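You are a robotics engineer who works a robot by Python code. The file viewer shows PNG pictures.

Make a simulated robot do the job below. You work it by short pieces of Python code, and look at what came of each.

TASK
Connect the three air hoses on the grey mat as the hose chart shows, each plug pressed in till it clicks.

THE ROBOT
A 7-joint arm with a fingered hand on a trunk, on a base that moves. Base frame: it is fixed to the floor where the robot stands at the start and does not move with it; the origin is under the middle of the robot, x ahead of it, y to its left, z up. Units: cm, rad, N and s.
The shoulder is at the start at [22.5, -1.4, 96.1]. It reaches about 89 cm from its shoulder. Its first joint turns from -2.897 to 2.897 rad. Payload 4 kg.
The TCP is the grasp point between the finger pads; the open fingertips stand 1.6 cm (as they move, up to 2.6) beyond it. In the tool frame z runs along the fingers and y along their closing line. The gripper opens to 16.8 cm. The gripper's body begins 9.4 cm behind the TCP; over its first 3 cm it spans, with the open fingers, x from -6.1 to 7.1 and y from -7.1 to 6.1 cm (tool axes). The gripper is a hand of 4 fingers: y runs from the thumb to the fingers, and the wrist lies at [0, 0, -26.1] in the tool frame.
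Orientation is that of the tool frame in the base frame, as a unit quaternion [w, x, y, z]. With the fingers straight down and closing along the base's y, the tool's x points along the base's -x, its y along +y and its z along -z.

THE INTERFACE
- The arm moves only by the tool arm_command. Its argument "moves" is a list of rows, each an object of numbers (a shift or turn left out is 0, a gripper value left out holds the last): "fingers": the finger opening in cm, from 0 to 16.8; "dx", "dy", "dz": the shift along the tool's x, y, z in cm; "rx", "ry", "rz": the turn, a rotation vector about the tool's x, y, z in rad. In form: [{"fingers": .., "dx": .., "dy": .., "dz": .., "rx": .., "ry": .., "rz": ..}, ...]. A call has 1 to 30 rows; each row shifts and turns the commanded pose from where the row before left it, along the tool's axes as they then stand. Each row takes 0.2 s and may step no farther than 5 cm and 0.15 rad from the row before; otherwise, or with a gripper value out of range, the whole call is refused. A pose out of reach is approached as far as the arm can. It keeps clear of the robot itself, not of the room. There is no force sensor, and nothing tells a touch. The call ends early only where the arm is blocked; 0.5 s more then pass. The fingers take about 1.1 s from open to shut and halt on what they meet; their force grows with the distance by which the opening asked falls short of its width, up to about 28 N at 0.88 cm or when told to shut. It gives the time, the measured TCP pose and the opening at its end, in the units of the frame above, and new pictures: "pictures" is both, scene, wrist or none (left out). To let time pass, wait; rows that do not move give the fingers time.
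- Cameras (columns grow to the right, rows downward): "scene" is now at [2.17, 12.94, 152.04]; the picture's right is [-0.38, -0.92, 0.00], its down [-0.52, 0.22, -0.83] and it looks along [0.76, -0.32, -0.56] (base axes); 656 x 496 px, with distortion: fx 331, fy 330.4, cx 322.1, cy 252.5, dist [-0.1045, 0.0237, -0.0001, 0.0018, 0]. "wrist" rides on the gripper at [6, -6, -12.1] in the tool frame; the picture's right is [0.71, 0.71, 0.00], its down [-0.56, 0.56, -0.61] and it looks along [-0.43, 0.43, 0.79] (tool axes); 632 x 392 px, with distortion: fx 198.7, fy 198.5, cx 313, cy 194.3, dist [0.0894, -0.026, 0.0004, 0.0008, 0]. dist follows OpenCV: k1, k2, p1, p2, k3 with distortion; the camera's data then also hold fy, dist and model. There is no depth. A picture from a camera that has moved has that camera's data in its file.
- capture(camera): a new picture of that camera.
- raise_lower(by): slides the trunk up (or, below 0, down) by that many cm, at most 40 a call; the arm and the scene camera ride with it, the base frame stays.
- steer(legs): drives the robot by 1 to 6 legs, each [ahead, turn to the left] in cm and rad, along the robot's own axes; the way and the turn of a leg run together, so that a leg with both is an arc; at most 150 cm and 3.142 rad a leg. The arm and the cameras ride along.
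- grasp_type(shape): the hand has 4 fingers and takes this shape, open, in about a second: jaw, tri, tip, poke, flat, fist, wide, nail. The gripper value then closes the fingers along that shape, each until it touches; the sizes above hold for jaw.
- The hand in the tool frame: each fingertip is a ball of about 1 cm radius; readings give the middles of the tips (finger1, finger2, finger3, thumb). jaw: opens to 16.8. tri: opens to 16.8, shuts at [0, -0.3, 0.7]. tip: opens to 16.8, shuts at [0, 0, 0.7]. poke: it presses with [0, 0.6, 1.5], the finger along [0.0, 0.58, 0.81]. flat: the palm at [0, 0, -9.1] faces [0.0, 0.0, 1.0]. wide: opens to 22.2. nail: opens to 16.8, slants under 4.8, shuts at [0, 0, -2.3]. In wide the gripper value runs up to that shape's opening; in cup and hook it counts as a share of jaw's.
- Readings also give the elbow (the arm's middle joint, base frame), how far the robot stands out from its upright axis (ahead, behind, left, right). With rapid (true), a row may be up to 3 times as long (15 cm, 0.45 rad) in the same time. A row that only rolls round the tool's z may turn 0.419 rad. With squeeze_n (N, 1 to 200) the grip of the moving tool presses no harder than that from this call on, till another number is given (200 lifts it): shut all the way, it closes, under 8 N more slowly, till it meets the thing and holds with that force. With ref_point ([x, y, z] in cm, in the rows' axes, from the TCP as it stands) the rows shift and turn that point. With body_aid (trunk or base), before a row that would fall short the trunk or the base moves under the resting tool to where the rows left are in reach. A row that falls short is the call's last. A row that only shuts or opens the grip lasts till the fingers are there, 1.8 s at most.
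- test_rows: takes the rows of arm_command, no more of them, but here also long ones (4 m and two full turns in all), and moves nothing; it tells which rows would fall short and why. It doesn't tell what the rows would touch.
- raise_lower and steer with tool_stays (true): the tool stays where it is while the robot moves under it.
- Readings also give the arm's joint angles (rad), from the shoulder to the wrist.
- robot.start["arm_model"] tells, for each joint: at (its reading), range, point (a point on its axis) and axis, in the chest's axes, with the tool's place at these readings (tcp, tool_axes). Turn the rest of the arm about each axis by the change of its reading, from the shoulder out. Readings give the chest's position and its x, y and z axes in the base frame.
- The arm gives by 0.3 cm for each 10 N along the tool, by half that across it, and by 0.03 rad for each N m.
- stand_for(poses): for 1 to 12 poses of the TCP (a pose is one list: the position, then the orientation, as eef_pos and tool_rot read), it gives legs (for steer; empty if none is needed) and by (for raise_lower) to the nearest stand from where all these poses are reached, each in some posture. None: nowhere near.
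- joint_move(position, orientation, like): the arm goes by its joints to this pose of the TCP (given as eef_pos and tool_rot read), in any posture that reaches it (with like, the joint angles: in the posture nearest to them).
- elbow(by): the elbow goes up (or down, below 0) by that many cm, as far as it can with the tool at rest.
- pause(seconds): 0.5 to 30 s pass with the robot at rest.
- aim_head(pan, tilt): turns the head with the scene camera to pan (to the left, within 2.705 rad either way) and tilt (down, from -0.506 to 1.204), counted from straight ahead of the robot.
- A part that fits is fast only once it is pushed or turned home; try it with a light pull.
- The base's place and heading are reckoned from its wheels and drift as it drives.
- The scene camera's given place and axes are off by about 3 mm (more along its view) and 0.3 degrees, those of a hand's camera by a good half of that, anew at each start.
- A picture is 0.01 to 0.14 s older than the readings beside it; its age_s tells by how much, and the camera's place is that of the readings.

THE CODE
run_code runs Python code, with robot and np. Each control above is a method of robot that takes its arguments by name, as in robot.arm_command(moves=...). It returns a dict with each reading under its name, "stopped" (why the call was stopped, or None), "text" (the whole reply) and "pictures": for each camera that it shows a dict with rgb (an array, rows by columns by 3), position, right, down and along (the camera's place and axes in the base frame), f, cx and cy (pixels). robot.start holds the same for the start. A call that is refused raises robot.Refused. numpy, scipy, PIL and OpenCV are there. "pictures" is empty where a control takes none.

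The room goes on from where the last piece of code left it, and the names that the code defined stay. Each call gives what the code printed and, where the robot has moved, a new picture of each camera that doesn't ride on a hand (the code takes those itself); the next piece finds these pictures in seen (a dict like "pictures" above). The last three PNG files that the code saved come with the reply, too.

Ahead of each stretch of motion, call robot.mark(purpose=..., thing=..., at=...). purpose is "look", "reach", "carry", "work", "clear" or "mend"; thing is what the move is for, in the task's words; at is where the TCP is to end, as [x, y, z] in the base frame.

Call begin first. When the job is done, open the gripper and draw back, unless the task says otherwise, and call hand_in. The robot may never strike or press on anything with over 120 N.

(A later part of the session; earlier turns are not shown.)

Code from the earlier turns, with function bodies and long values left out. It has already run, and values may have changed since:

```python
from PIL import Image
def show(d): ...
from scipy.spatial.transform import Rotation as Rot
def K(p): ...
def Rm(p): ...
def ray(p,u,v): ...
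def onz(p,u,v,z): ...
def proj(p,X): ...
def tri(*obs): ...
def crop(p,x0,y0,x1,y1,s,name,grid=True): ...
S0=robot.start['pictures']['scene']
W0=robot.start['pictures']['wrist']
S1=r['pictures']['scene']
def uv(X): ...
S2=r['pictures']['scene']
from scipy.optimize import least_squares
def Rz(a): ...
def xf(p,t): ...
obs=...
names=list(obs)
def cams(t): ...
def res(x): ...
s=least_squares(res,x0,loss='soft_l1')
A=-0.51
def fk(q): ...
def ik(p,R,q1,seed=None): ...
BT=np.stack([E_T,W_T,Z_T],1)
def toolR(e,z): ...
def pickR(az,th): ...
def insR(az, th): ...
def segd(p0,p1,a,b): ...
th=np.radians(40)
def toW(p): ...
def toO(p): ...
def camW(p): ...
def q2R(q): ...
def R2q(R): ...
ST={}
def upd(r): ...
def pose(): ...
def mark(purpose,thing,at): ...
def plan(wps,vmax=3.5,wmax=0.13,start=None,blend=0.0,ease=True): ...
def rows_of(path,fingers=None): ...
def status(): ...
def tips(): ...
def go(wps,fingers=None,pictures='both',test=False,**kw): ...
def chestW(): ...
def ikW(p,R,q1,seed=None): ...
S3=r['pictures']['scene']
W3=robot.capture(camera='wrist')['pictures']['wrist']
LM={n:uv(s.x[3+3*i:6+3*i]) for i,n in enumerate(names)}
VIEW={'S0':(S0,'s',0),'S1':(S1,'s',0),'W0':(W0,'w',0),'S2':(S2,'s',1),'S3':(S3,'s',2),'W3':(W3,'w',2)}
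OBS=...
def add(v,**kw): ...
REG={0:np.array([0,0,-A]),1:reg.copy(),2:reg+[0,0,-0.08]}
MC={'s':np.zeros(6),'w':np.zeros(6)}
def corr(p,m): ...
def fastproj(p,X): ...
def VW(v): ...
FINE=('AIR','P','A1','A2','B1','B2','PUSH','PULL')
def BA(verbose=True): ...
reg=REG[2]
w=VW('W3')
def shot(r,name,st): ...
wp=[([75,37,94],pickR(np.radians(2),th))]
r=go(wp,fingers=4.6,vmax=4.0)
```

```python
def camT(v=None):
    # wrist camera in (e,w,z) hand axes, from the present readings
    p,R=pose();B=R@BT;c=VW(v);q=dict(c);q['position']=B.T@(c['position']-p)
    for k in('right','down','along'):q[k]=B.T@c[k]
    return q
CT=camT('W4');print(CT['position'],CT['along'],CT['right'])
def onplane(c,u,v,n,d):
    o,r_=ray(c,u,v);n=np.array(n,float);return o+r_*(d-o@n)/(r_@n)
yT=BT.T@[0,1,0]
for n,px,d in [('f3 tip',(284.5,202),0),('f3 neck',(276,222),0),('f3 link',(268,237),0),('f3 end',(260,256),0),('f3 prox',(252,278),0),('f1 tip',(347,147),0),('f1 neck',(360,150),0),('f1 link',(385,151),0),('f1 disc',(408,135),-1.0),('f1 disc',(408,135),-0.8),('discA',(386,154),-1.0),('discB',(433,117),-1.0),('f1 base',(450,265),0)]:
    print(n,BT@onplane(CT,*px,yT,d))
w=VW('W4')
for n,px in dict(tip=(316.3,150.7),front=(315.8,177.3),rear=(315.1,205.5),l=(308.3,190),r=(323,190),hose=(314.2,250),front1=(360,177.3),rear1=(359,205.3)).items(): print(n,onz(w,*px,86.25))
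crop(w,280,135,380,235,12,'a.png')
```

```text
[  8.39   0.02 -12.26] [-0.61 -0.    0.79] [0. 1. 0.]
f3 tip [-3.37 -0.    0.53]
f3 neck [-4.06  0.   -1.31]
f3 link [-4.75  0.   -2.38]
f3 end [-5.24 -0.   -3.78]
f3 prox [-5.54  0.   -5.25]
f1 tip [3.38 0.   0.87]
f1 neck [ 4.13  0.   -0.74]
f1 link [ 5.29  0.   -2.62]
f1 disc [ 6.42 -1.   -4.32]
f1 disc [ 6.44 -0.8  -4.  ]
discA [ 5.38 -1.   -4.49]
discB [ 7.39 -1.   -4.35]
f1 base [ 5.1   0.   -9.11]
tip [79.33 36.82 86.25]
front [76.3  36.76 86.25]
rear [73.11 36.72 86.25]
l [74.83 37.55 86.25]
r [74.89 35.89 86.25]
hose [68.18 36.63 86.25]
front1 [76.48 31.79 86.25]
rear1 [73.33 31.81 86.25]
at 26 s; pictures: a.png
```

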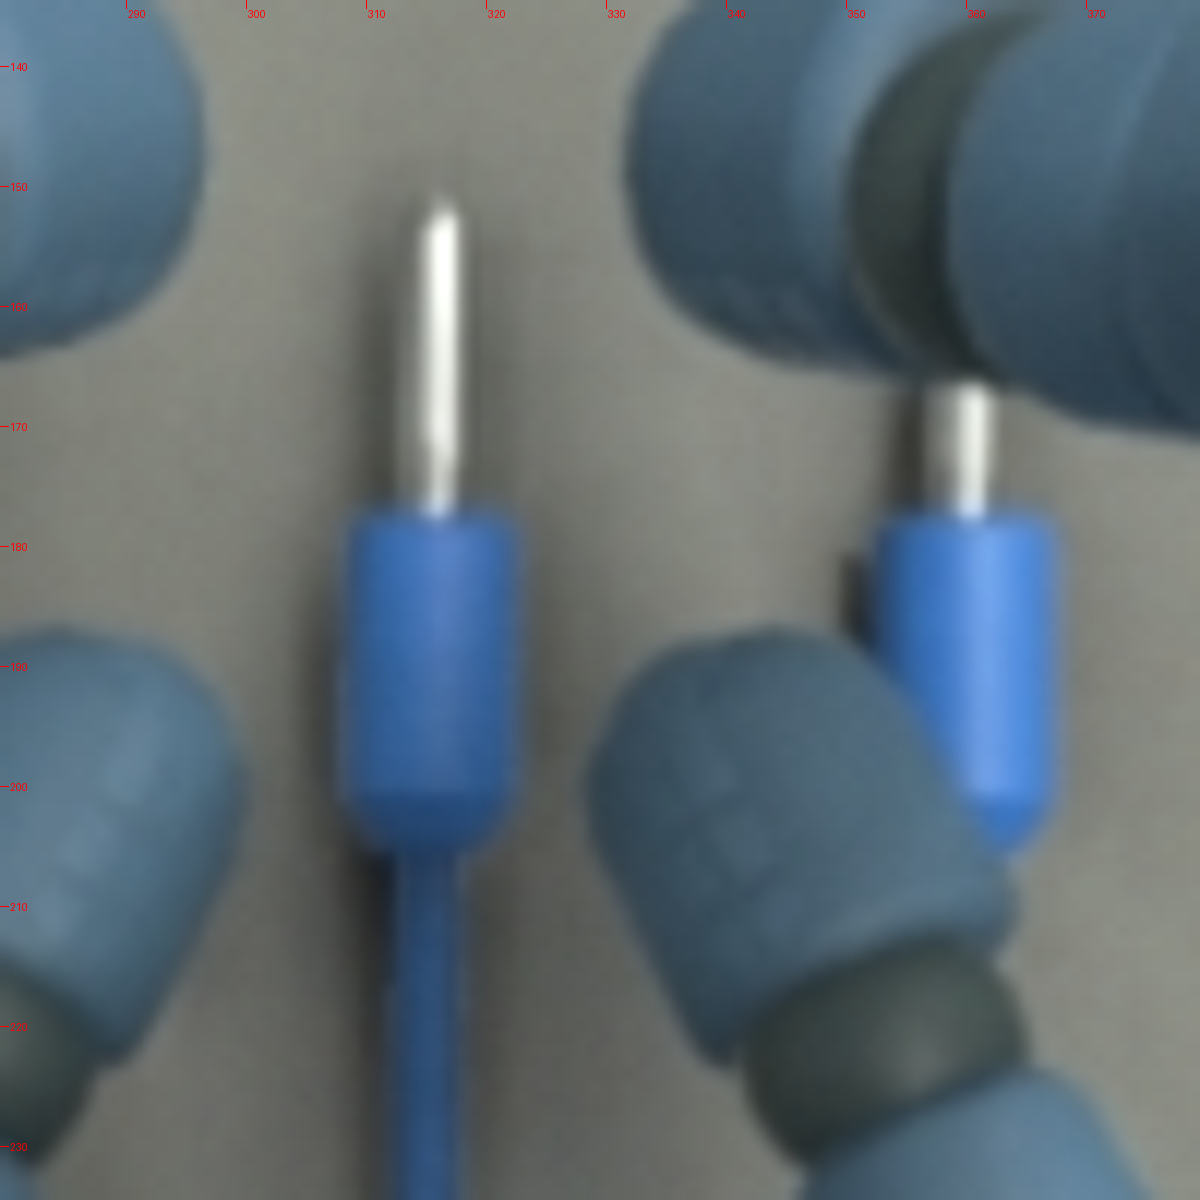

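```python
def hand_now():
    return np.array(ST['eef_pos']),q2R(ST['tool_rot'])@BT
p_,B_=hand_now();t_=tips()
HANDOBS=[('W4',p_+B_@((t_[1]+t_[2])/2),313.9),('W4',p_+B_@((t_[0]+t_[3])/2),314.1)]
def BA(verbose=True):
    ns=[n for n in OBS if len(OBS[n])>1];sts=sorted(REG)
    for n in ns:
        if n not in LM: LM[n]=tri(*[(VW(v),*px) for v,px in OBS[n].items()])[0]
    x0=np.concatenate([MC['s'],MC['w']]+[REG[k] for k in sts]+[LM[n] for n in ns]);o=12+3*len(sts)
    per={v:[(i,OBS[n][v],0.35 if n in FINE else 1.0) for i,n in enumerate(ns) if v in OBS[n]] for v in VIEW}
    def f(x,raw=False):
        X=x[o:].reshape(-1,3);out=[];rr={}
        for v,l in per.items():
            if not l: continue
            p,k,st=VIEW[v];j=12+3*sts.index(st);c=xf(corr(p,x[:6] if k=='s' else x[6:12]),x[j:j+3])
            e=fastproj(c,X[[a[0] for a in l]])-np.array([a[1] for a in l]);rr[v]=e
            out.append((e/np.array([a[2] for a in l])[:,None]).ravel())
        h=np.array([fastproj(corr(VIEW[v][0],x[6:12]),Xh)[0,0]-u for v,Xh,u in HANDOBS]);rr['hand']=h
        if raw: return rr
        out+=[h/0.4,x[:6]/[.25,.25,.4,.004,.004,.004],x[6:12]/[.15,.15,.22,.0025,.0025,.0025],(x[12:15]-[0,0,-A])*1000]
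        return np.concatenate(out)
    s_=least_squares(f,x0,loss='soft_l1',x_scale='jac');x=s_.x
    MC['s']=x[:6];MC['w']=x[6:12]
    for j,k in enumerate(sts): REG[k]=x[12+3*j:15+3*j]
    for i,n in enumerate(ns): LM[n]=x[o+3*i:o+3*i+3]
    if verbose:
        print({v:round(float(np.sqrt((e**2).mean())),2) for v,e in f(x,True).items()})
        print('mounts',MC['s']*[1,1,1,57,57,57],MC['w']*[1,1,1,57,57,57]);print({k:v*[1,1,57.3] for k,v in REG.items()})
        for n in FINE: print(n,LM[n])
add('W4',b2=(315.3,191),b1=(360,191),t2=(316.3,150.7),nchart_bn=(394.5,46.5))
add('W3',b2=(305.1,184.6),b1=(321.2,186.3),t2=(306.2,170.3))
add('S2',b2=(197.6,282.8),b1=(216.7,282.3),t2=(201.2,269.7))
add('W0',b2=(85.3,169.3),b1=(64.8,151.7),t2=(72.3,174.2))
BA();reg=REG[2]
for n in('b1','b2','t2','nchart_bn','vb_bl','vb_br','chart_back'):print(n,LM[n])
w=VW('W4')
for n,px,z in [('tip',(316.3,150.7),86.25),('front',(315.5,177.3),87.05),('taper',(315.2,200.6),87.05),('rear',(315.1,205.5),86.6)]: print(n,onz(w,*px,z))
status()
crop(VIEW['W4'][0],0,0,632,392,2,'a.png')
```

```text
{'S0': 0.37, 'W0': 0.29, 'S2': 0.22, 'S3': 0.07, 'W3': 0.3, 'W4': 0.29, 'hand': 0.05}
mounts [-0.09  0.17  0.05 -0.38 -0.15  0.01] [-0.12  0.17 -0.05 -0.24 -0.01 -0.2 ]
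{0: array([ 0.  ,  0.  , 29.22]), 1: array([ 0.03,  0.03, 32.87]), 2: array([-0.01,  0.13, 27.58])}
AIR [47.62 21.92 90.89]
P [58.22 21.93 91.04]
A1 [62.59 24.53 91.07]
A2 [67.   24.57 91.06]
B1 [62.61 19.55 91.05]
B2 [67.04 19.59 91.05]
PUSH [79.18 22.01 91.  ]
PULL [93.32 22.06 90.94]
b1 [74.77 32.1  87.29]
b2 [74.58 36.87 87.41]
t2 [78.97 37.03 87.21]
nchart_bn [90.89 28.9  86.34]
vb_bl [56.09 26.45 86.3 ]
vb_br [56.34 16.62 86.02]
chart_back [52.58 12.68 86.06]
tip [79.2  36.97 86.25]
front [76.08 36.95 87.05]
taper [73.53 36.88 87.05]
rear [72.99 36.86 86.6 ]
t 25.9 tcp [75.02 37.02 93.88] z [ 0.64  0.03 -0.77] e [0.77 0.03 0.64] w 4.55 q [-0.009, 0.49, 0.483, 1.641, 0.229, 0.34, 2.546] stop None
at 26 s; pictures: a.png
```

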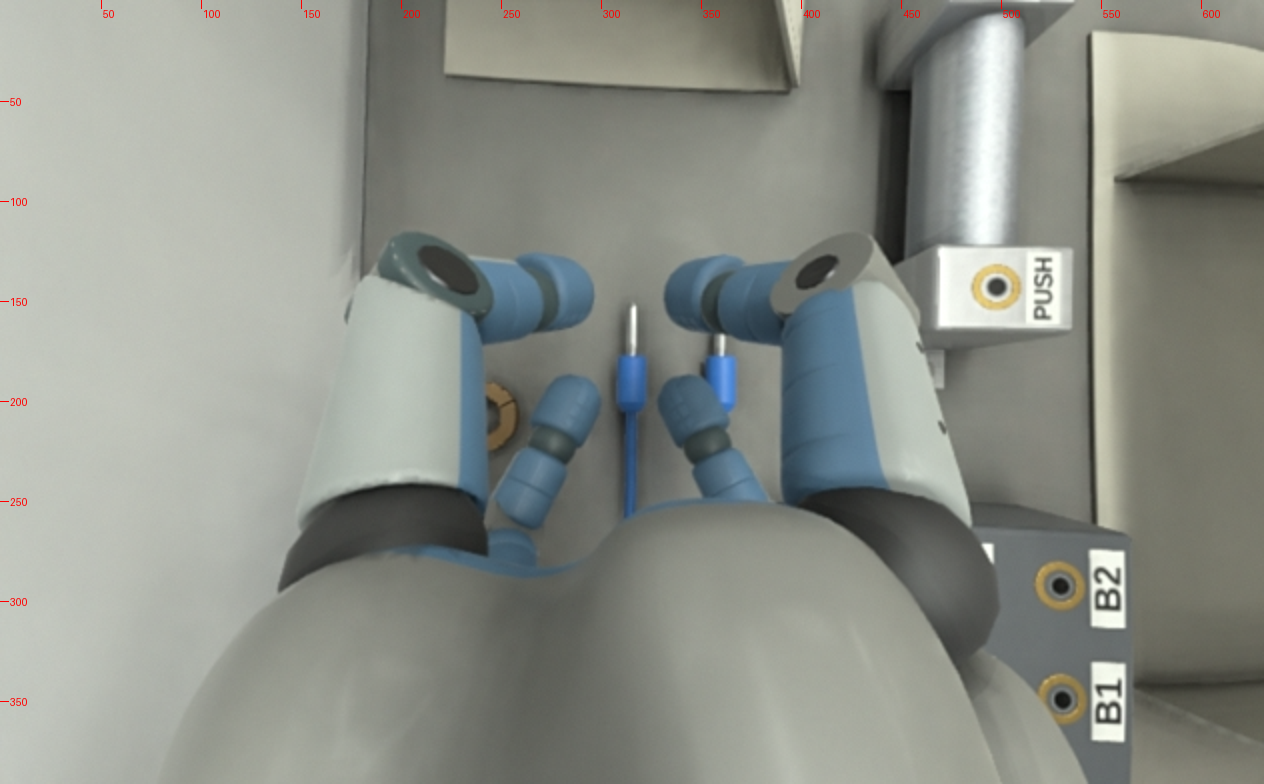

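```python
from scipy.ndimage import map_coordinates,gaussian_filter
from scipy.optimize import minimize
def patch(c,X,half=1.6,n=81):
    g=np.linspace(-half,half,n);gx,gy=np.meshgrid(g,g)
    P=np.stack([X[0]-gy.ravel(),X[1]-gx.ravel(),np.full(n*n,X[2])],1);px=fastproj(c,P)
    return np.stack([map_coordinates(c['rgb'][...,k].astype(float),[px[:,1],px[:,0]],order=3,mode='nearest').reshape(n,n) for k in range(3)],-1),-gy,-gx
def ringfit(v,X,px=None):
    c=VW(v)
    if px is not None: X=onz(c,*px,X[2])
    X=np.array(X,float)
    for it in range(2):
        im,du,dv=patch(c,X);sc=(im[...,0]+im[...,1])/2-im[...,2]
        def f(x):
            r_=np.hypot(du-x[0],dv-x[1]);t=np.exp(-((r_-0.8)/0.25)**2);m=r_<1.25
            a=t[m]-t[m].mean();b=sc[m]-sc[m].mean();return -(a@b)/np.sqrt((a@a)*(b@b))
        best=min(([a,b] for a in np.arange(-.4,.41,.1) for b in np.arange(-.4,.41,.1)),key=f)
        o=minimize(f,best,method='Nelder-Mead',options=dict(xatol=.003,fatol=1e-5,initial_simplex=np.array(best)+np.array([[0,0],[.05,0],[0,.05]])))
        X[:2]+=o.x
    return tuple(fastproj(c,X)[0]),-o.fun
add('W4',PUSH=(497.7,142.7),B2=(529.8,292.3),B1=(530.8,349.3))
for n in FINE:
    for v,px in OBS[n].items():
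        p2,sc=ringfit(v,LM[n],px);print(n,v,np.array(p2)-px,round(sc,2),end=' | ')
        if sc>0.6 and np.abs(np.array(p2)-px).max()<1: OBS[n][v]=p2
    print()
BA();reg=REG[2]
for n in('b1','b2','t2','nchart_bn','vb_bl','vb_br','chart_back'):print(n,LM[n])
im,_,_=patch(VW('W4'),LM['B2'],1.6,401);im2,_,_=patch(VW('W4'),LM['PUSH'],1.6,401);Image.fromarray(np.hstack([im,im2]).clip(0,255).astype('uint8')).save('a.png')
```

```text
AIR S0 [0.27 0.11] 0.57 | AIR W0 [ 0.11 -0.09] 0.85 | AIR S2 [0.1  0.09] 0.83 | AIR S3 [0.09 0.14] 0.55 | 
P S0 [0.21 0.01] 0.69 | P W0 [0.32 0.36] 0.91 | P S2 [0.25 0.12] 0.86 | P S3 [0.02 0.11] 0.63 | 
A1 W0 [0.22 0.18] 0.87 | A1 S2 [0.26 0.03] 0.84 | A1 W3 [0.02 0.11] 0.75 | A1 S3 [-0.3   0.22] 0.22 | 
A2 W0 [0.18 0.32] 0.84 | A2 S2 [0.34 0.16] 0.83 | A2 W3 [0.14 0.07] 0.7 | A2 S3 [-0.05  0.05] 0.47 | 
B1 W0 [0.2  0.27] 0.89 | B1 S2 [0.2  0.13] 0.87 | B1 W3 [0.14 0.08] 0.79 | B1 S3 [0.05 0.11] 0.59 | B1 W4 [-0.2 -0.2] 0.91 | 
B2 W0 [ 0.14 -0.1 ] 0.89 | B2 S2 [0.18 0.17] 0.84 | B2 W3 [0.18 0.06] 0.82 | B2 S3 [0.1  0.11] 0.54 | B2 W4 [-0.34  0.1 ] 0.98 | 
PUSH W3 [0.08 0.02] 0.73 | PUSH S3 [0.07 0.14] 0.31 | PUSH S2 [0.07 0.11] 0.76 | PUSH W4 [0.08 0.43] 0.98 | 
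PULL W3 [0.11 0.23] 0.72 | PULL S3 [-0.01  0.08] 0.23 | PULL S2 [0.01 0.13] 0.51 | 
{'S0': 0.38, 'W0': 0.27, 'S2': 0.22, 'S3': 0.07, 'W3': 0.28, 'W4': 0.22, 'hand': 0.09}
mounts [-0.15  0.11  0.04 -0.3  -0.18  0.03] [-0.11  0.39 -0.2  -0.26 -0.09 -0.1 ]
{0: array([-0.  ,  0.  , 29.22]), 1: array([-0.17,  0.22, 32.78]), 2: array([-0.07,  0.27, 27.45])}
AIR [47.37 21.97 91.43]
P [57.99 21.99 91.48]
A1 [62.3  24.56 91.55]
A2 [66.68 24.59 91.55]
B1 [62.31 19.6  91.56]
B2 [66.67 19.61 91.57]
PUSH [78.64 22.02 91.61]
PULL [92.6  22.02 91.65]
b1 [74.52 32.11 87.74]
b2 [74.35 36.83 87.86]
t2 [78.66 36.97 87.71]
nchart_bn [90.41 28.89 86.79]
vb_bl [55.8  26.46 86.9 ]
vb_br [56.02 16.7  86.62]
chart_back [52.28 12.8  86.66]
at 26 s; pictures: a.png
```

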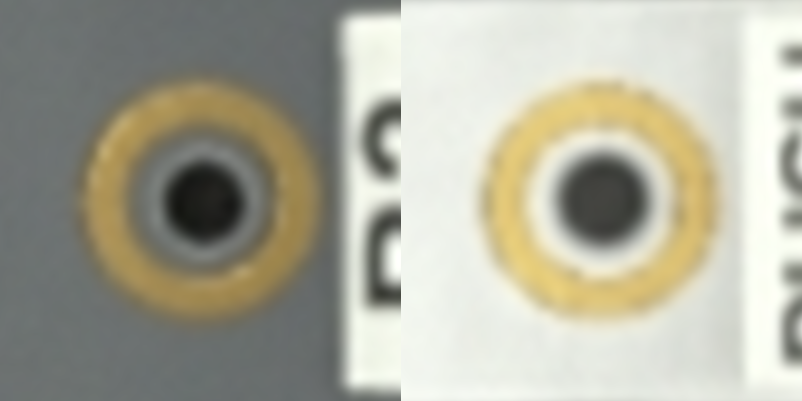

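```python
r2=robot.capture(camera='wrist');VIEW['W4b']=(r2['pictures']['wrist'],'w',2)
print(VIEW['W4'][0]['position'],VIEW['W4b'][0]['position'],VIEW['W4'][0]['along'],VIEW['W4b'][0]['along'],VIEW['W4'][0]['age_s'])
for n in('B1','B2','PUSH'): print(n,OBS[n]['W4'],ringfit('W4b',LM[n]))
m0=MC['w'].copy();MC['w']=np.zeros(6)
for n in('B1','B2','PUSH','b1','b2','t2'): print(n,tri((VW('W3'),*OBS[n]['W3']),(VW('W4'),*OBS[n]['W4'])))
MC['w']=m0
```

```text
[ 82.33  -1.49 108.67] [ 82.33  -1.49 108.67] [ 0.04 -0.01 -1.  ] [ 0.04 -0.01 -1.  ] 0.043
B1 (np.float64(530.6039344871327), np.float64(349.1024158545917)) ((np.float64(530.5081223846385), np.float64(349.14724380558823)), np.float64(0.8895906856105736))
B2 (np.float64(529.4593526894321), np.float64(292.39800048547244)) ((np.float64(529.4692065860073), np.float64(292.39605221465354)), np.float64(0.9531151618762445))
PUSH (np.float64(497.775929854735), np.float64(143.12600614175406)) ((np.float64(497.77520227646005), np.float64(143.12378927412962)), np.float64(0.9534549056105034))
B1 (array([62.89, 19.58, 91.48]), [0.07, 0.07])
B2 (array([67.25, 19.6 , 91.52]), [0.09, 0.09])
PUSH (array([79.23, 21.89, 91.51]), [0.16, 0.16])
b1 (array([75.05, 32.07, 87.94]), [0.09, 0.09])
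b2 (array([74.8 , 36.71, 88.89]), [0.06, 0.06])
t2 (array([78.52, 36.77, 90.51]), [0.13, 0.13])
at 26 s; pictures: none, as the robot has not moved
```

```python
VC={}
def VW(v):
    p,k,st=VIEW[v];return xf(corr(p,MC[k]+VC.get(v,np.zeros(6))),REG[st])
from scipy.sparse import lil_matrix
def BA(verbose=True,show=FINE):
    ns=[n for n in OBS if len(OBS[n])>1];sts=sorted(REG)
    for n in ns:
        if n not in LM: LM[n]=tri(*[(VW(v),*px) for v,px in OBS[n].items()])[0]
    per={v:[(i,OBS[n][v],0.25 if n in FINE else 0.8) for i,n in enumerate(ns) if v in OBS[n]] for v in VIEW};per={v:l for v,l in per.items() if l};vs=list(per)
    x0=np.concatenate([MC['s'],MC['w']]+[REG[k] for k in sts]+[VC.get(v,np.zeros(6)) for v in vs]+[LM[n] for n in ns]);ov=12+3*len(sts);o=ov+6*len(vs)
    per={v:([a[0] for a in l],np.array([a[1] for a in l]),np.array([a[2] for a in l])[:,None]) for v,l in per.items()}
    sv=np.tile([.06,.06,.06,.002,.002,.002],len(vs))
    def f(x,raw=False):
        X=x[o:].reshape(-1,3);out=[];rr={}
        for iv,(v,(ii,px,sg)) in enumerate(per.items()):
            p,k,st=VIEW[v];j=12+3*sts.index(st);c=xf(corr(p,(x[:6] if k=='s' else x[6:12])+x[ov+6*iv:ov+6*iv+6]),x[j:j+3])
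            e=fastproj(c,X[ii])-px;rr[v]=e;out.append((e/sg).ravel())
        h=np.array([fastproj(corr(VIEW[v][0],x[6:12]),Xh)[0,0]-u for v,Xh,u in HANDOBS]);rr['hand']=h
        if raw: return rr
        out+=[h/0.5,x[:6]/[.25,.25,.4,.004,.004,.004],x[6:12]/[.12,.12,.2,.002,.002,.002],(x[12:15]-[0,0,-A])*1000,x[ov:o]/sv]
        return np.concatenate(out)
    s_=least_squares(f,x0,loss='soft_l1',f_scale=2,x_scale='jac',max_nfev=15);x=s_.x
    MC['s']=x[:6];MC['w']=x[6:12]
    for j,k in enumerate(sts): REG[k]=x[12+3*j:15+3*j]
    for iv,v in enumerate(vs): VC[v]=x[ov+6*iv:ov+6*iv+6]
    for i,n in enumerate(ns): LM[n]=x[o+3*i:o+3*i+3]
    if verbose:
        print({v:round(float(np.sqrt((e**2).mean())),2) for v,e in f(x,True).items()})
        print('mounts',MC['s']*[1,1,1,57,57,57],MC['w']*[1,1,1,57,57,57]);print({k:v*[1,1,57.3] for k,v in REG.items()})
        for n in show: print(n,LM[n])
BA(show=FINE+('b1','b2','t2','nchart_bn','vb_bl','vb_br','chart_back'));reg=REG[2]
w=VW('W4');fr=onz(w,315.5,177.3,88.4);tp=onz(w,316.3,150.7,87.65);rr=onz(w,315.1,205.5,87.65);print(fr,tp,rr)
az=np.arctan2(*(tp-rr)[[1,0]]);print(np.degrees(az))
TH=np.radians(55)
def pinchTCP(pinch,az,TH,zc):
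    R=pickR(az,TH);return np.array([pinch[0],pinch[1],zc])-R@BT@np.array([-1.75,-0.06,0.56]),R
d=np.array([np.cos(az),np.sin(az),0])
p,R=pinchTCP(fr-2.25*d,az,TH,86.8+1.05+2.2);print(p)
mark('reach','blue hose plug',p)
r=go([(p,R)],vmax=2.0,wmax=0.1);shot(r,'5',2)
crop(r['pictures']['wrist'],0,0,632,392,2,'b.png');crop(r['pictures']['wrist'],260,120,380,240,10,'a.png')
```

```text
{'S0': 0.37, 'W0': 0.29, 'S2': 0.21, 'S3': 0.07, 'W3': 0.22, 'W4': 0.23, 'hand': 0.11}
mounts [-0.08  0.16 -0.04 -0.3  -0.11 -0.01] [-0.11  0.15 -0.03 -0.1  -0.08 -0.1 ]
{0: array([ 0.  ,  0.  , 29.22]), 1: array([-0.01,  0.13, 32.79]), 2: array([-0.14,  0.15, 27.45])}
AIR [47.51 21.8  91.13]
P [58.19 21.82 91.18]
A1 [62.51 24.4  91.26]
A2 [66.9  24.43 91.26]
B1 [62.52 19.43 91.26]
B2 [66.9  19.44 91.28]
PUSH [78.93 21.84 91.34]
PULL [92.87 21.84 91.42]
b1 [74.81 31.98 87.39]
b2 [74.63 36.74 87.51]
t2 [78.99 36.88 87.35]
nchart_bn [90.83 28.74 86.49]
vb_bl [55.96 26.3  86.6 ]
vb_br [56.19 16.5  86.33]
chart_back [52.45 12.58 86.37]
[75.98 36.83 88.4 ] [78.91 36.84 87.65] [73.08 36.76 87.65]
0.802476922489187
[74.28 36.74 91.8 ]
t 27.3 tcp [74.19 36.64 91.84] z [ 0.82  0.01 -0.57] e [0.57 0.01 0.82] w 4.58 q [-0.124, 0.574, 0.506, 1.899, 0.328, -0.173, 2.648] stop None
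at 27 s; pictures: scene, b.png, a.png
```

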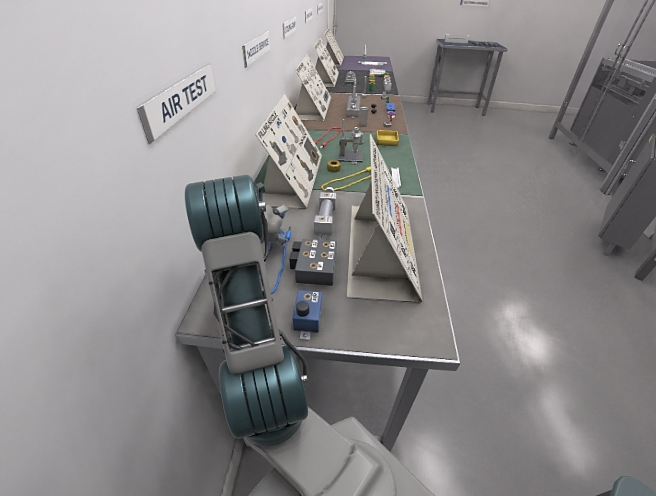

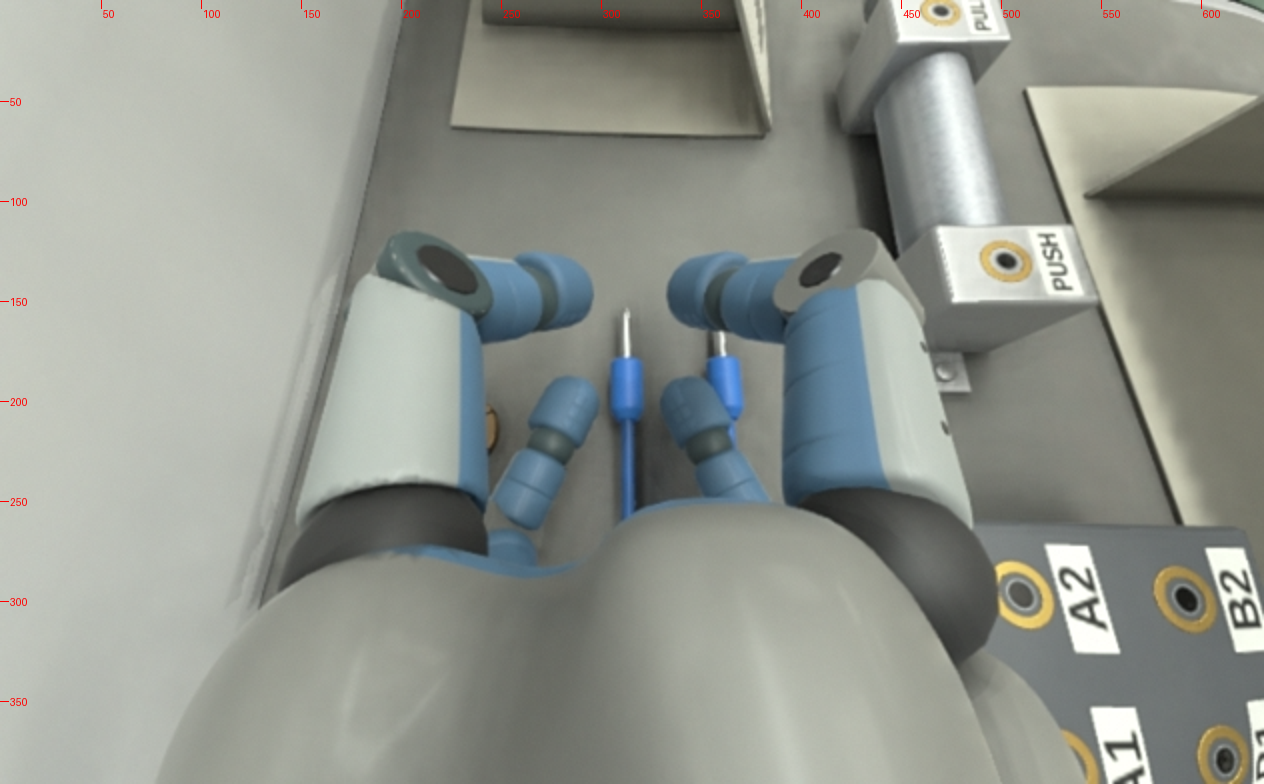

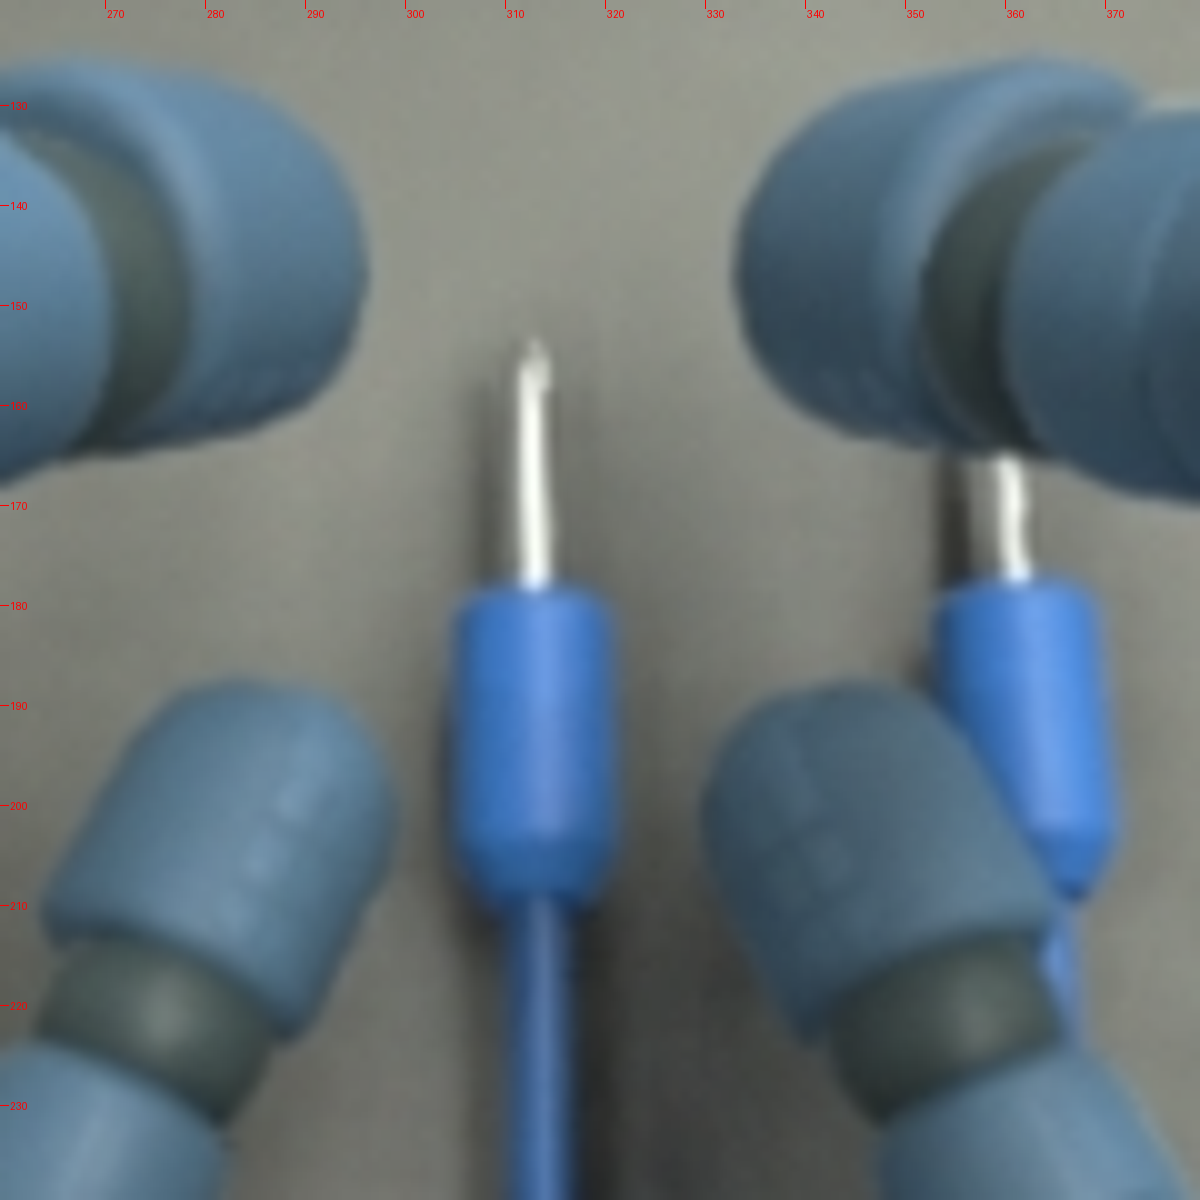

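```python
def addrings(v,ns,minsc=0.8):
    for n in ns:
        px,sc=ringfit(v,LM[n]);print(n,np.array(px),np.array(px)-fastproj(VW(v),LM[n])[0],round(sc,2))
        if sc>minsc: OBS[n][v]=px
addrings('W5',['PUSH','PULL','A2','B2','B1'])
add('W5',t2=(313,153.3),b2=(313,194),nchart_bn=(382,68),ncl=(224.7,63),cf=(511.5,43))
add('W4',ncl=(221.7,37),cf=(545,15.7));add('W3',ncl=(278.6,130),cf=(391.7,132))
add('W5',tap2=(313.3,202.5),fr2=(313,178.3));add('W4',tap2=(315.2,200.6),fr2=(315.5,177.3))
BA(show=FINE+('b1','b2','t2','tap2','fr2','nchart_bn','ncl','cf','vb_bl','vb_br','chart_back'));reg=REG[2];status()
```

```text
PUSH [502.57 130.11] [ 2.23 -0.26] 0.97
PULL [469.75   5.12] [0.93 0.15] 0.77
A2 [509.98 296.69] [4.25 1.13] 0.84
B2 [592.3  299.04] [3.99 0.85] 0.96
B1 [611.82 380.  ] [3.61 1.43] 0.8
{'S0': 0.37, 'W0': 0.32, 'S2': 0.2, 'S3': 0.07, 'W3': 0.22, 'W4': 0.22, 'W5': 0.2, 'hand': 0.1}
mounts [-0.08  0.14  0.02 -0.31 -0.12  0.02] [-0.12  0.2  -0.03 -0.12 -0.05 -0.08]
{0: array([-0.  , -0.  , 29.22]), 1: array([-0.05,  0.17, 32.81]), 2: array([-0.12,  0.21, 27.48])}
AIR [47.47 21.85 91.22]
P [58.12 21.86 91.26]
A1 [62.43 24.45 91.34]
A2 [66.82 24.46 91.36]
B1 [62.44 19.49 91.34]
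B2 [66.82 19.49 91.35]
PUSH [78.85 21.89 91.38]
PULL [92.76 21.89 91.48]
b1 [74.72 32.03 87.48]
b2 [74.5  36.78 87.57]
t2 [78.87 36.9  87.44]
tap2 [73.5  36.78 87.97]
fr2 [75.96 36.85 87.83]
nchart_bn [90.7  28.8  86.59]
ncl [91.12 47.72 86.48]
cf [94.04 13.31 86.71]
vb_bl [55.9  26.34 86.7 ]
vb_br [56.13 16.56 86.42]
chart_back [52.39 12.65 86.46]
t 27.3 tcp [74.19 36.73 91.84] z [ 0.82  0.01 -0.57] e [0.57 0.01 0.82] w 4.58 q [-0.124, 0.574, 0.506, 1.899, 0.328, -0.173, 2.648] stop None
at 27 s; pictures: none, as the robot has not moved
```

```python
ZM=86.6
def pinch(pt,az,TH,zm=ZM,sq=None):
    p,R=pinchTCP(pt,az,TH,zm+1.05)
    path=plan([(p+[0,0,0.3],R)],vmax=1.0);n=len(path)-1
    rows=rows_of(path+[(p,R),(p,R)])
    rows[n-1]['fingers']=4.1;rows[n]['fingers']=3.3;rows[n+1]={'fingers':0}
    r=upd(robot.arm_command(moves=rows,pictures='both',**({'squeeze_n':sq} if sq else {})));status();print('aim',p);print(tips());return r
mark('reach','blue hose plug',[74.2,36.8,89.4])
r=pinch([73.6,36.84],az,TH);shot(r,'6',2)
crop(r['pictures']['wrist'],260,120,380,240,10,'a.png')
```

```text
t 31.0 tcp [74.14 36.84 89.43] z [ 0.82  0.01 -0.58] e [0.58 0.01 0.82] w 0.07 q [-0.127, 0.576, 0.569, 1.899, 0.333, -0.23, 2.669] stop None
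aim [74.15 36.79 89.4 ]
[[ 0.81  0.78  0.83]
 [-1.58  1.58  0.55]
 [-0.91 -1.03  0.7 ]
 [ 0.75 -0.74  0.86]]
at 31 s; pictures: scene, a.png
```

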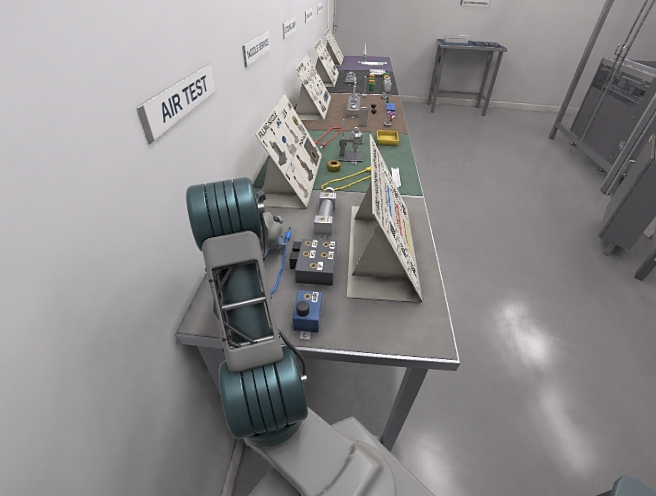

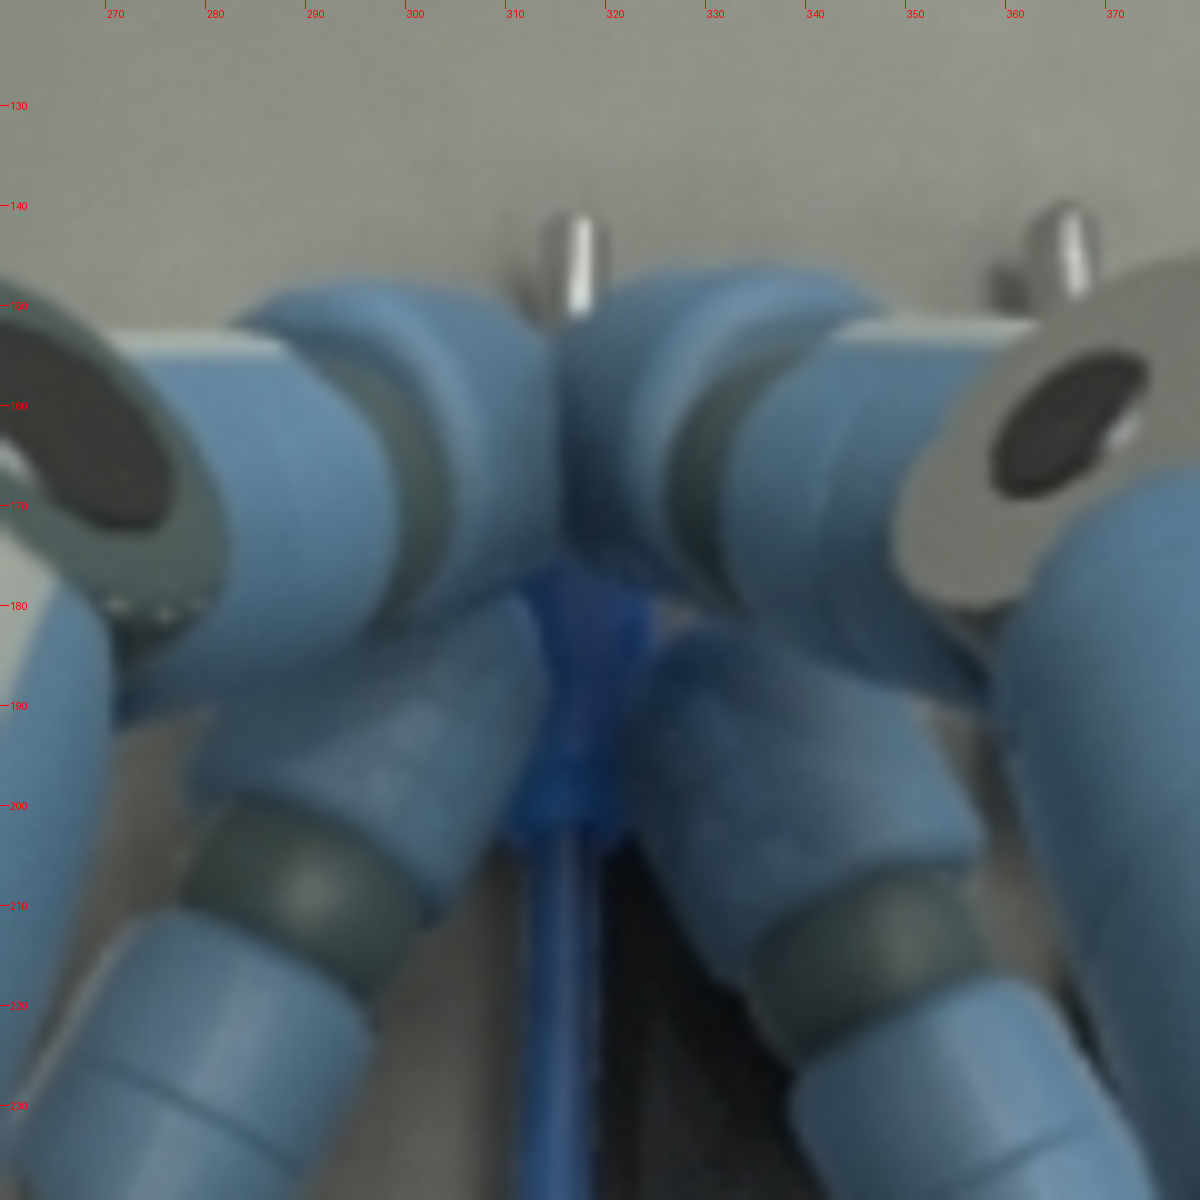

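```python
mark('mend','blue hose plug',[74.1,36.7,89.3])
p,R=pose()
rows=[{'fingers':4.3}]+rows_of([(p,R),(p+[0,-0.1,-0.1],R)])
r=upd(robot.arm_command(moves=rows,pictures='both'));status();shot(r,'7',2)
def tipsW():
    p,R=pose();return p+np.array(ST['fingertips'])@R.T
print(tips());print(tipsW())
addrings('W7',['PUSH','PULL','A2','B2'])
crop(r['pictures']['wrist'],260,120,380,240,10,'a.png')
```

```text
t 32.3 tcp [74.02 36.79 89.54] z [ 0.82  0.01 -0.58] e [0.58 0.01 0.82] w 4.38 q [-0.127, 0.578, 0.567, 1.904, 0.332, -0.234, 2.669] stop None
[[ 2.22  2.18  0.67]
 [-2.2   2.14  0.66]
 [-2.08 -2.15  0.6 ]
 [ 2.24 -2.13  0.6 ]]
[[75.88 34.65 90.98]
 [73.33 34.63 87.37]
 [73.29 38.92 87.48]
 [75.78 38.95 91.02]]
PUSH [534.49 108.56] [-0.3  -0.79] 0.96
PULL [486.83 -31.92] [-3.89 -4.3 ] 0.11
A2 [551.97 303.94] [-0.44 -0.96] 0.94
B2 [642.36 304.91] [1.03 0.99] 0.11
at 32 s; pictures: scene, a.png
```

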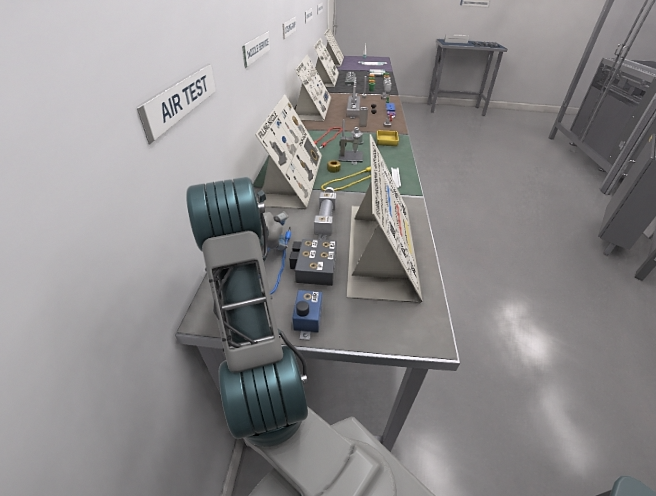

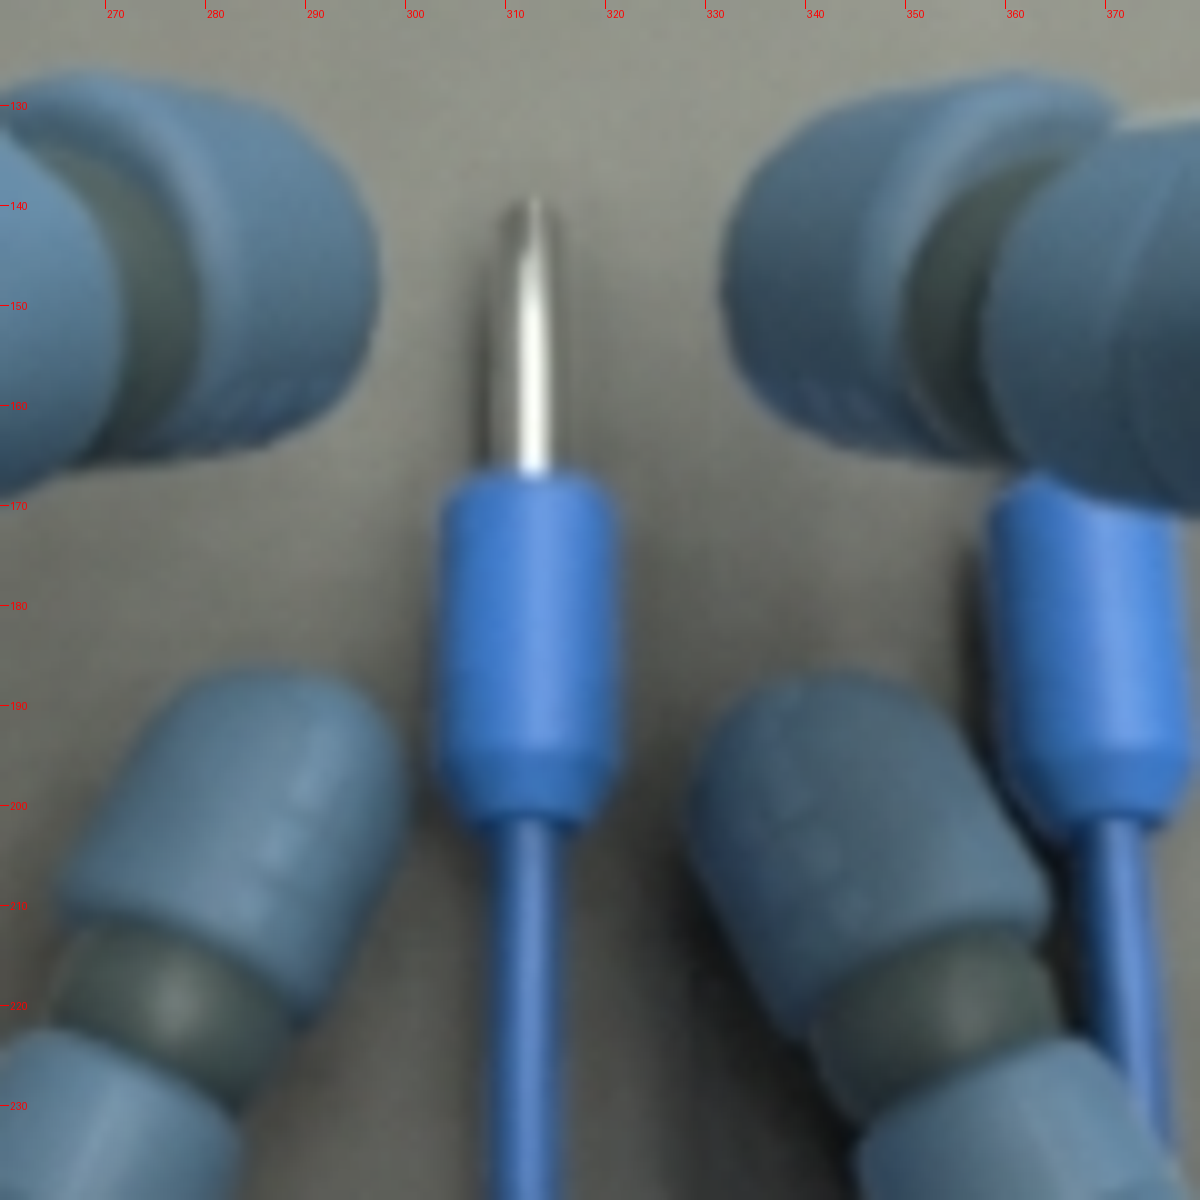

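```python
p,R=pose()
def wrow(d,R=None,**k):
    R=pose()[1] if R is None else R;x=R.T@np.array(d,float);return dict(dx=round(float(x[0]),4),dy=round(float(x[1]),4),dz=round(float(x[2]),4),**k)
rows=[wrow([0,0.15,0]),wrow([0.05,0,-0.22],fingers=3.6),wrow([0.05,0,-0.18],fingers=2.9),{'fingers':2.3},{}]
r=upd(robot.arm_command(moves=rows,pictures='both'));status();shot(r,'8',2)
print(tips());print(tipsW())
crop(r['pictures']['wrist'],260,120,380,240,10,'a.png')
```

```text
t 38.5 tcp [74.31 36.93 88.89] z [ 0.82  0.01 -0.58] e [0.58 0.01 0.82] w 3.26 q [-0.127, 0.576, 0.585, 1.895, 0.335, -0.241, 2.674] stop None
[[ 0.28  0.16 -0.46]
 [-1.4   1.34  0.34]
 [-1.24 -1.26  0.31]
 [ 0.81 -0.88 -0.01]]
[[74.1  36.77 89.38]
 [73.8  35.57 87.56]
 [73.83 38.18 87.69]
 [74.76 37.82 89.56]]
at 39 s; pictures: scene, a.png
```

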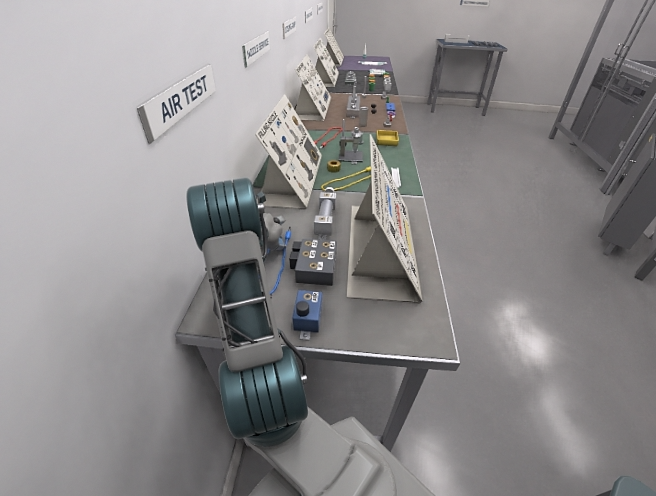

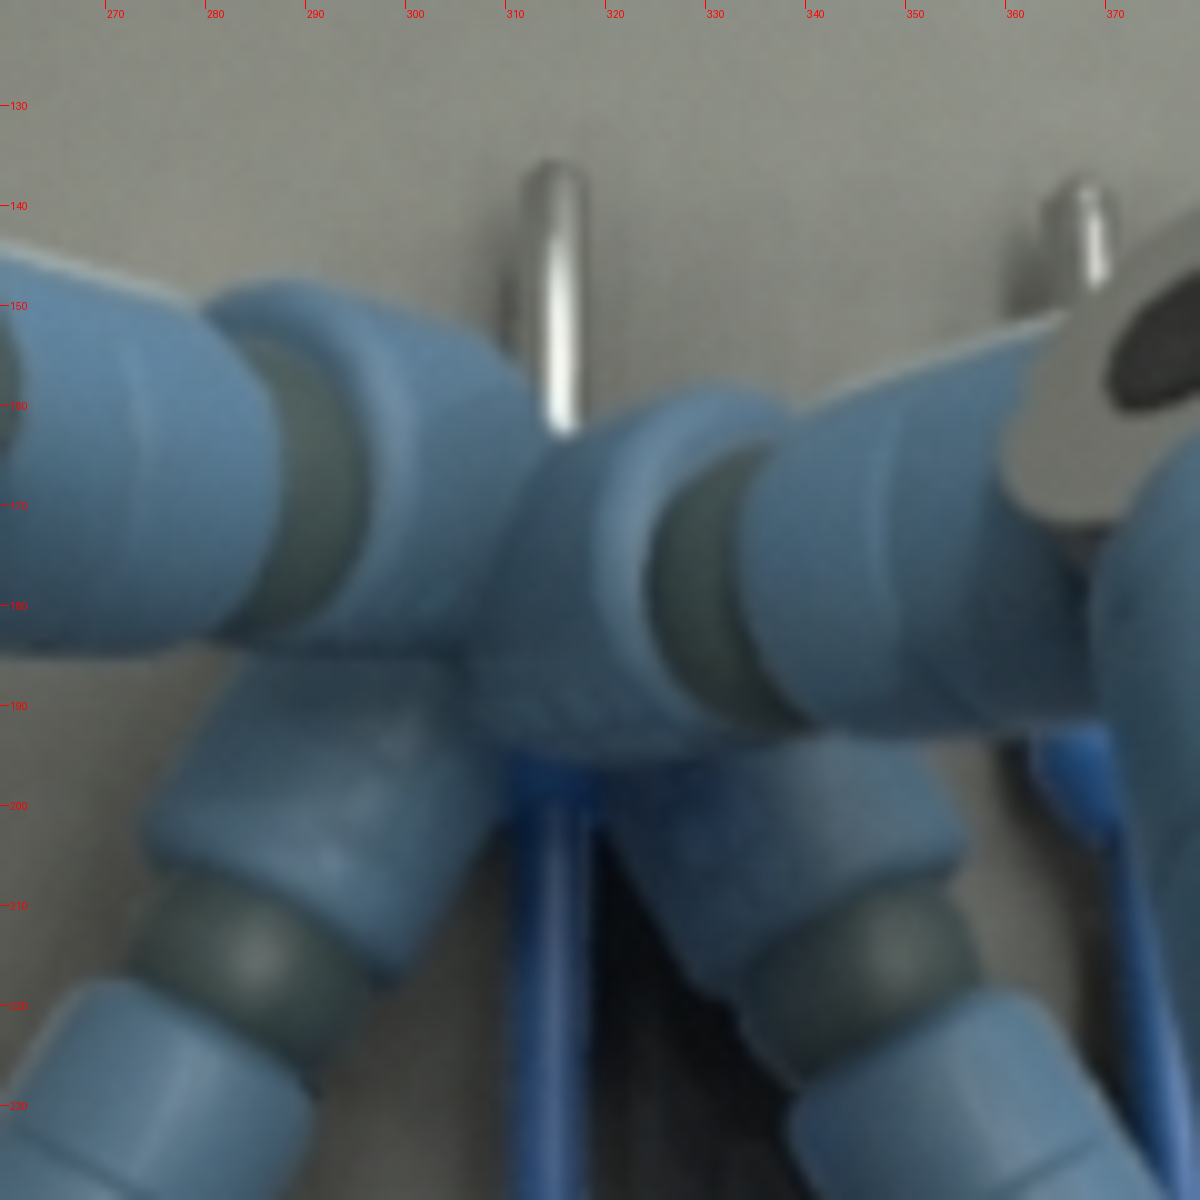

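```python
p,R=pose()
mark('carry','blue hose plug',p+[-1,0,5])
r=go([(p+[-1,0,5],R)],vmax=1.3);shot(r,'9',2)
print(tips());print(tipsW())
crop(r['pictures']['wrist'],260,120,380,240,10,'a.png');crop(r['pictures']['scene'],250,190,340,310,8,'b.png')
```

```text
t 40.2 tcp [73.3  36.81 93.91] z [ 0.82  0.01 -0.58] e [0.58 0.01 0.82] w 3.26 q [-0.141, 0.585, 0.436, 1.918, 0.332, -0.122, 2.634] stop None
[[ 0.28  0.16 -0.46]
 [-1.2   1.22  0.25]
 [-1.24 -1.26  0.31]
 [ 0.81 -0.88 -0.01]]
[[73.08 36.64 94.4 ]
 [72.83 35.58 92.79]
 [72.81 38.05 92.71]
 [73.74 37.7  94.57]]
at 40 s; pictures: scene, a.png, b.png
```

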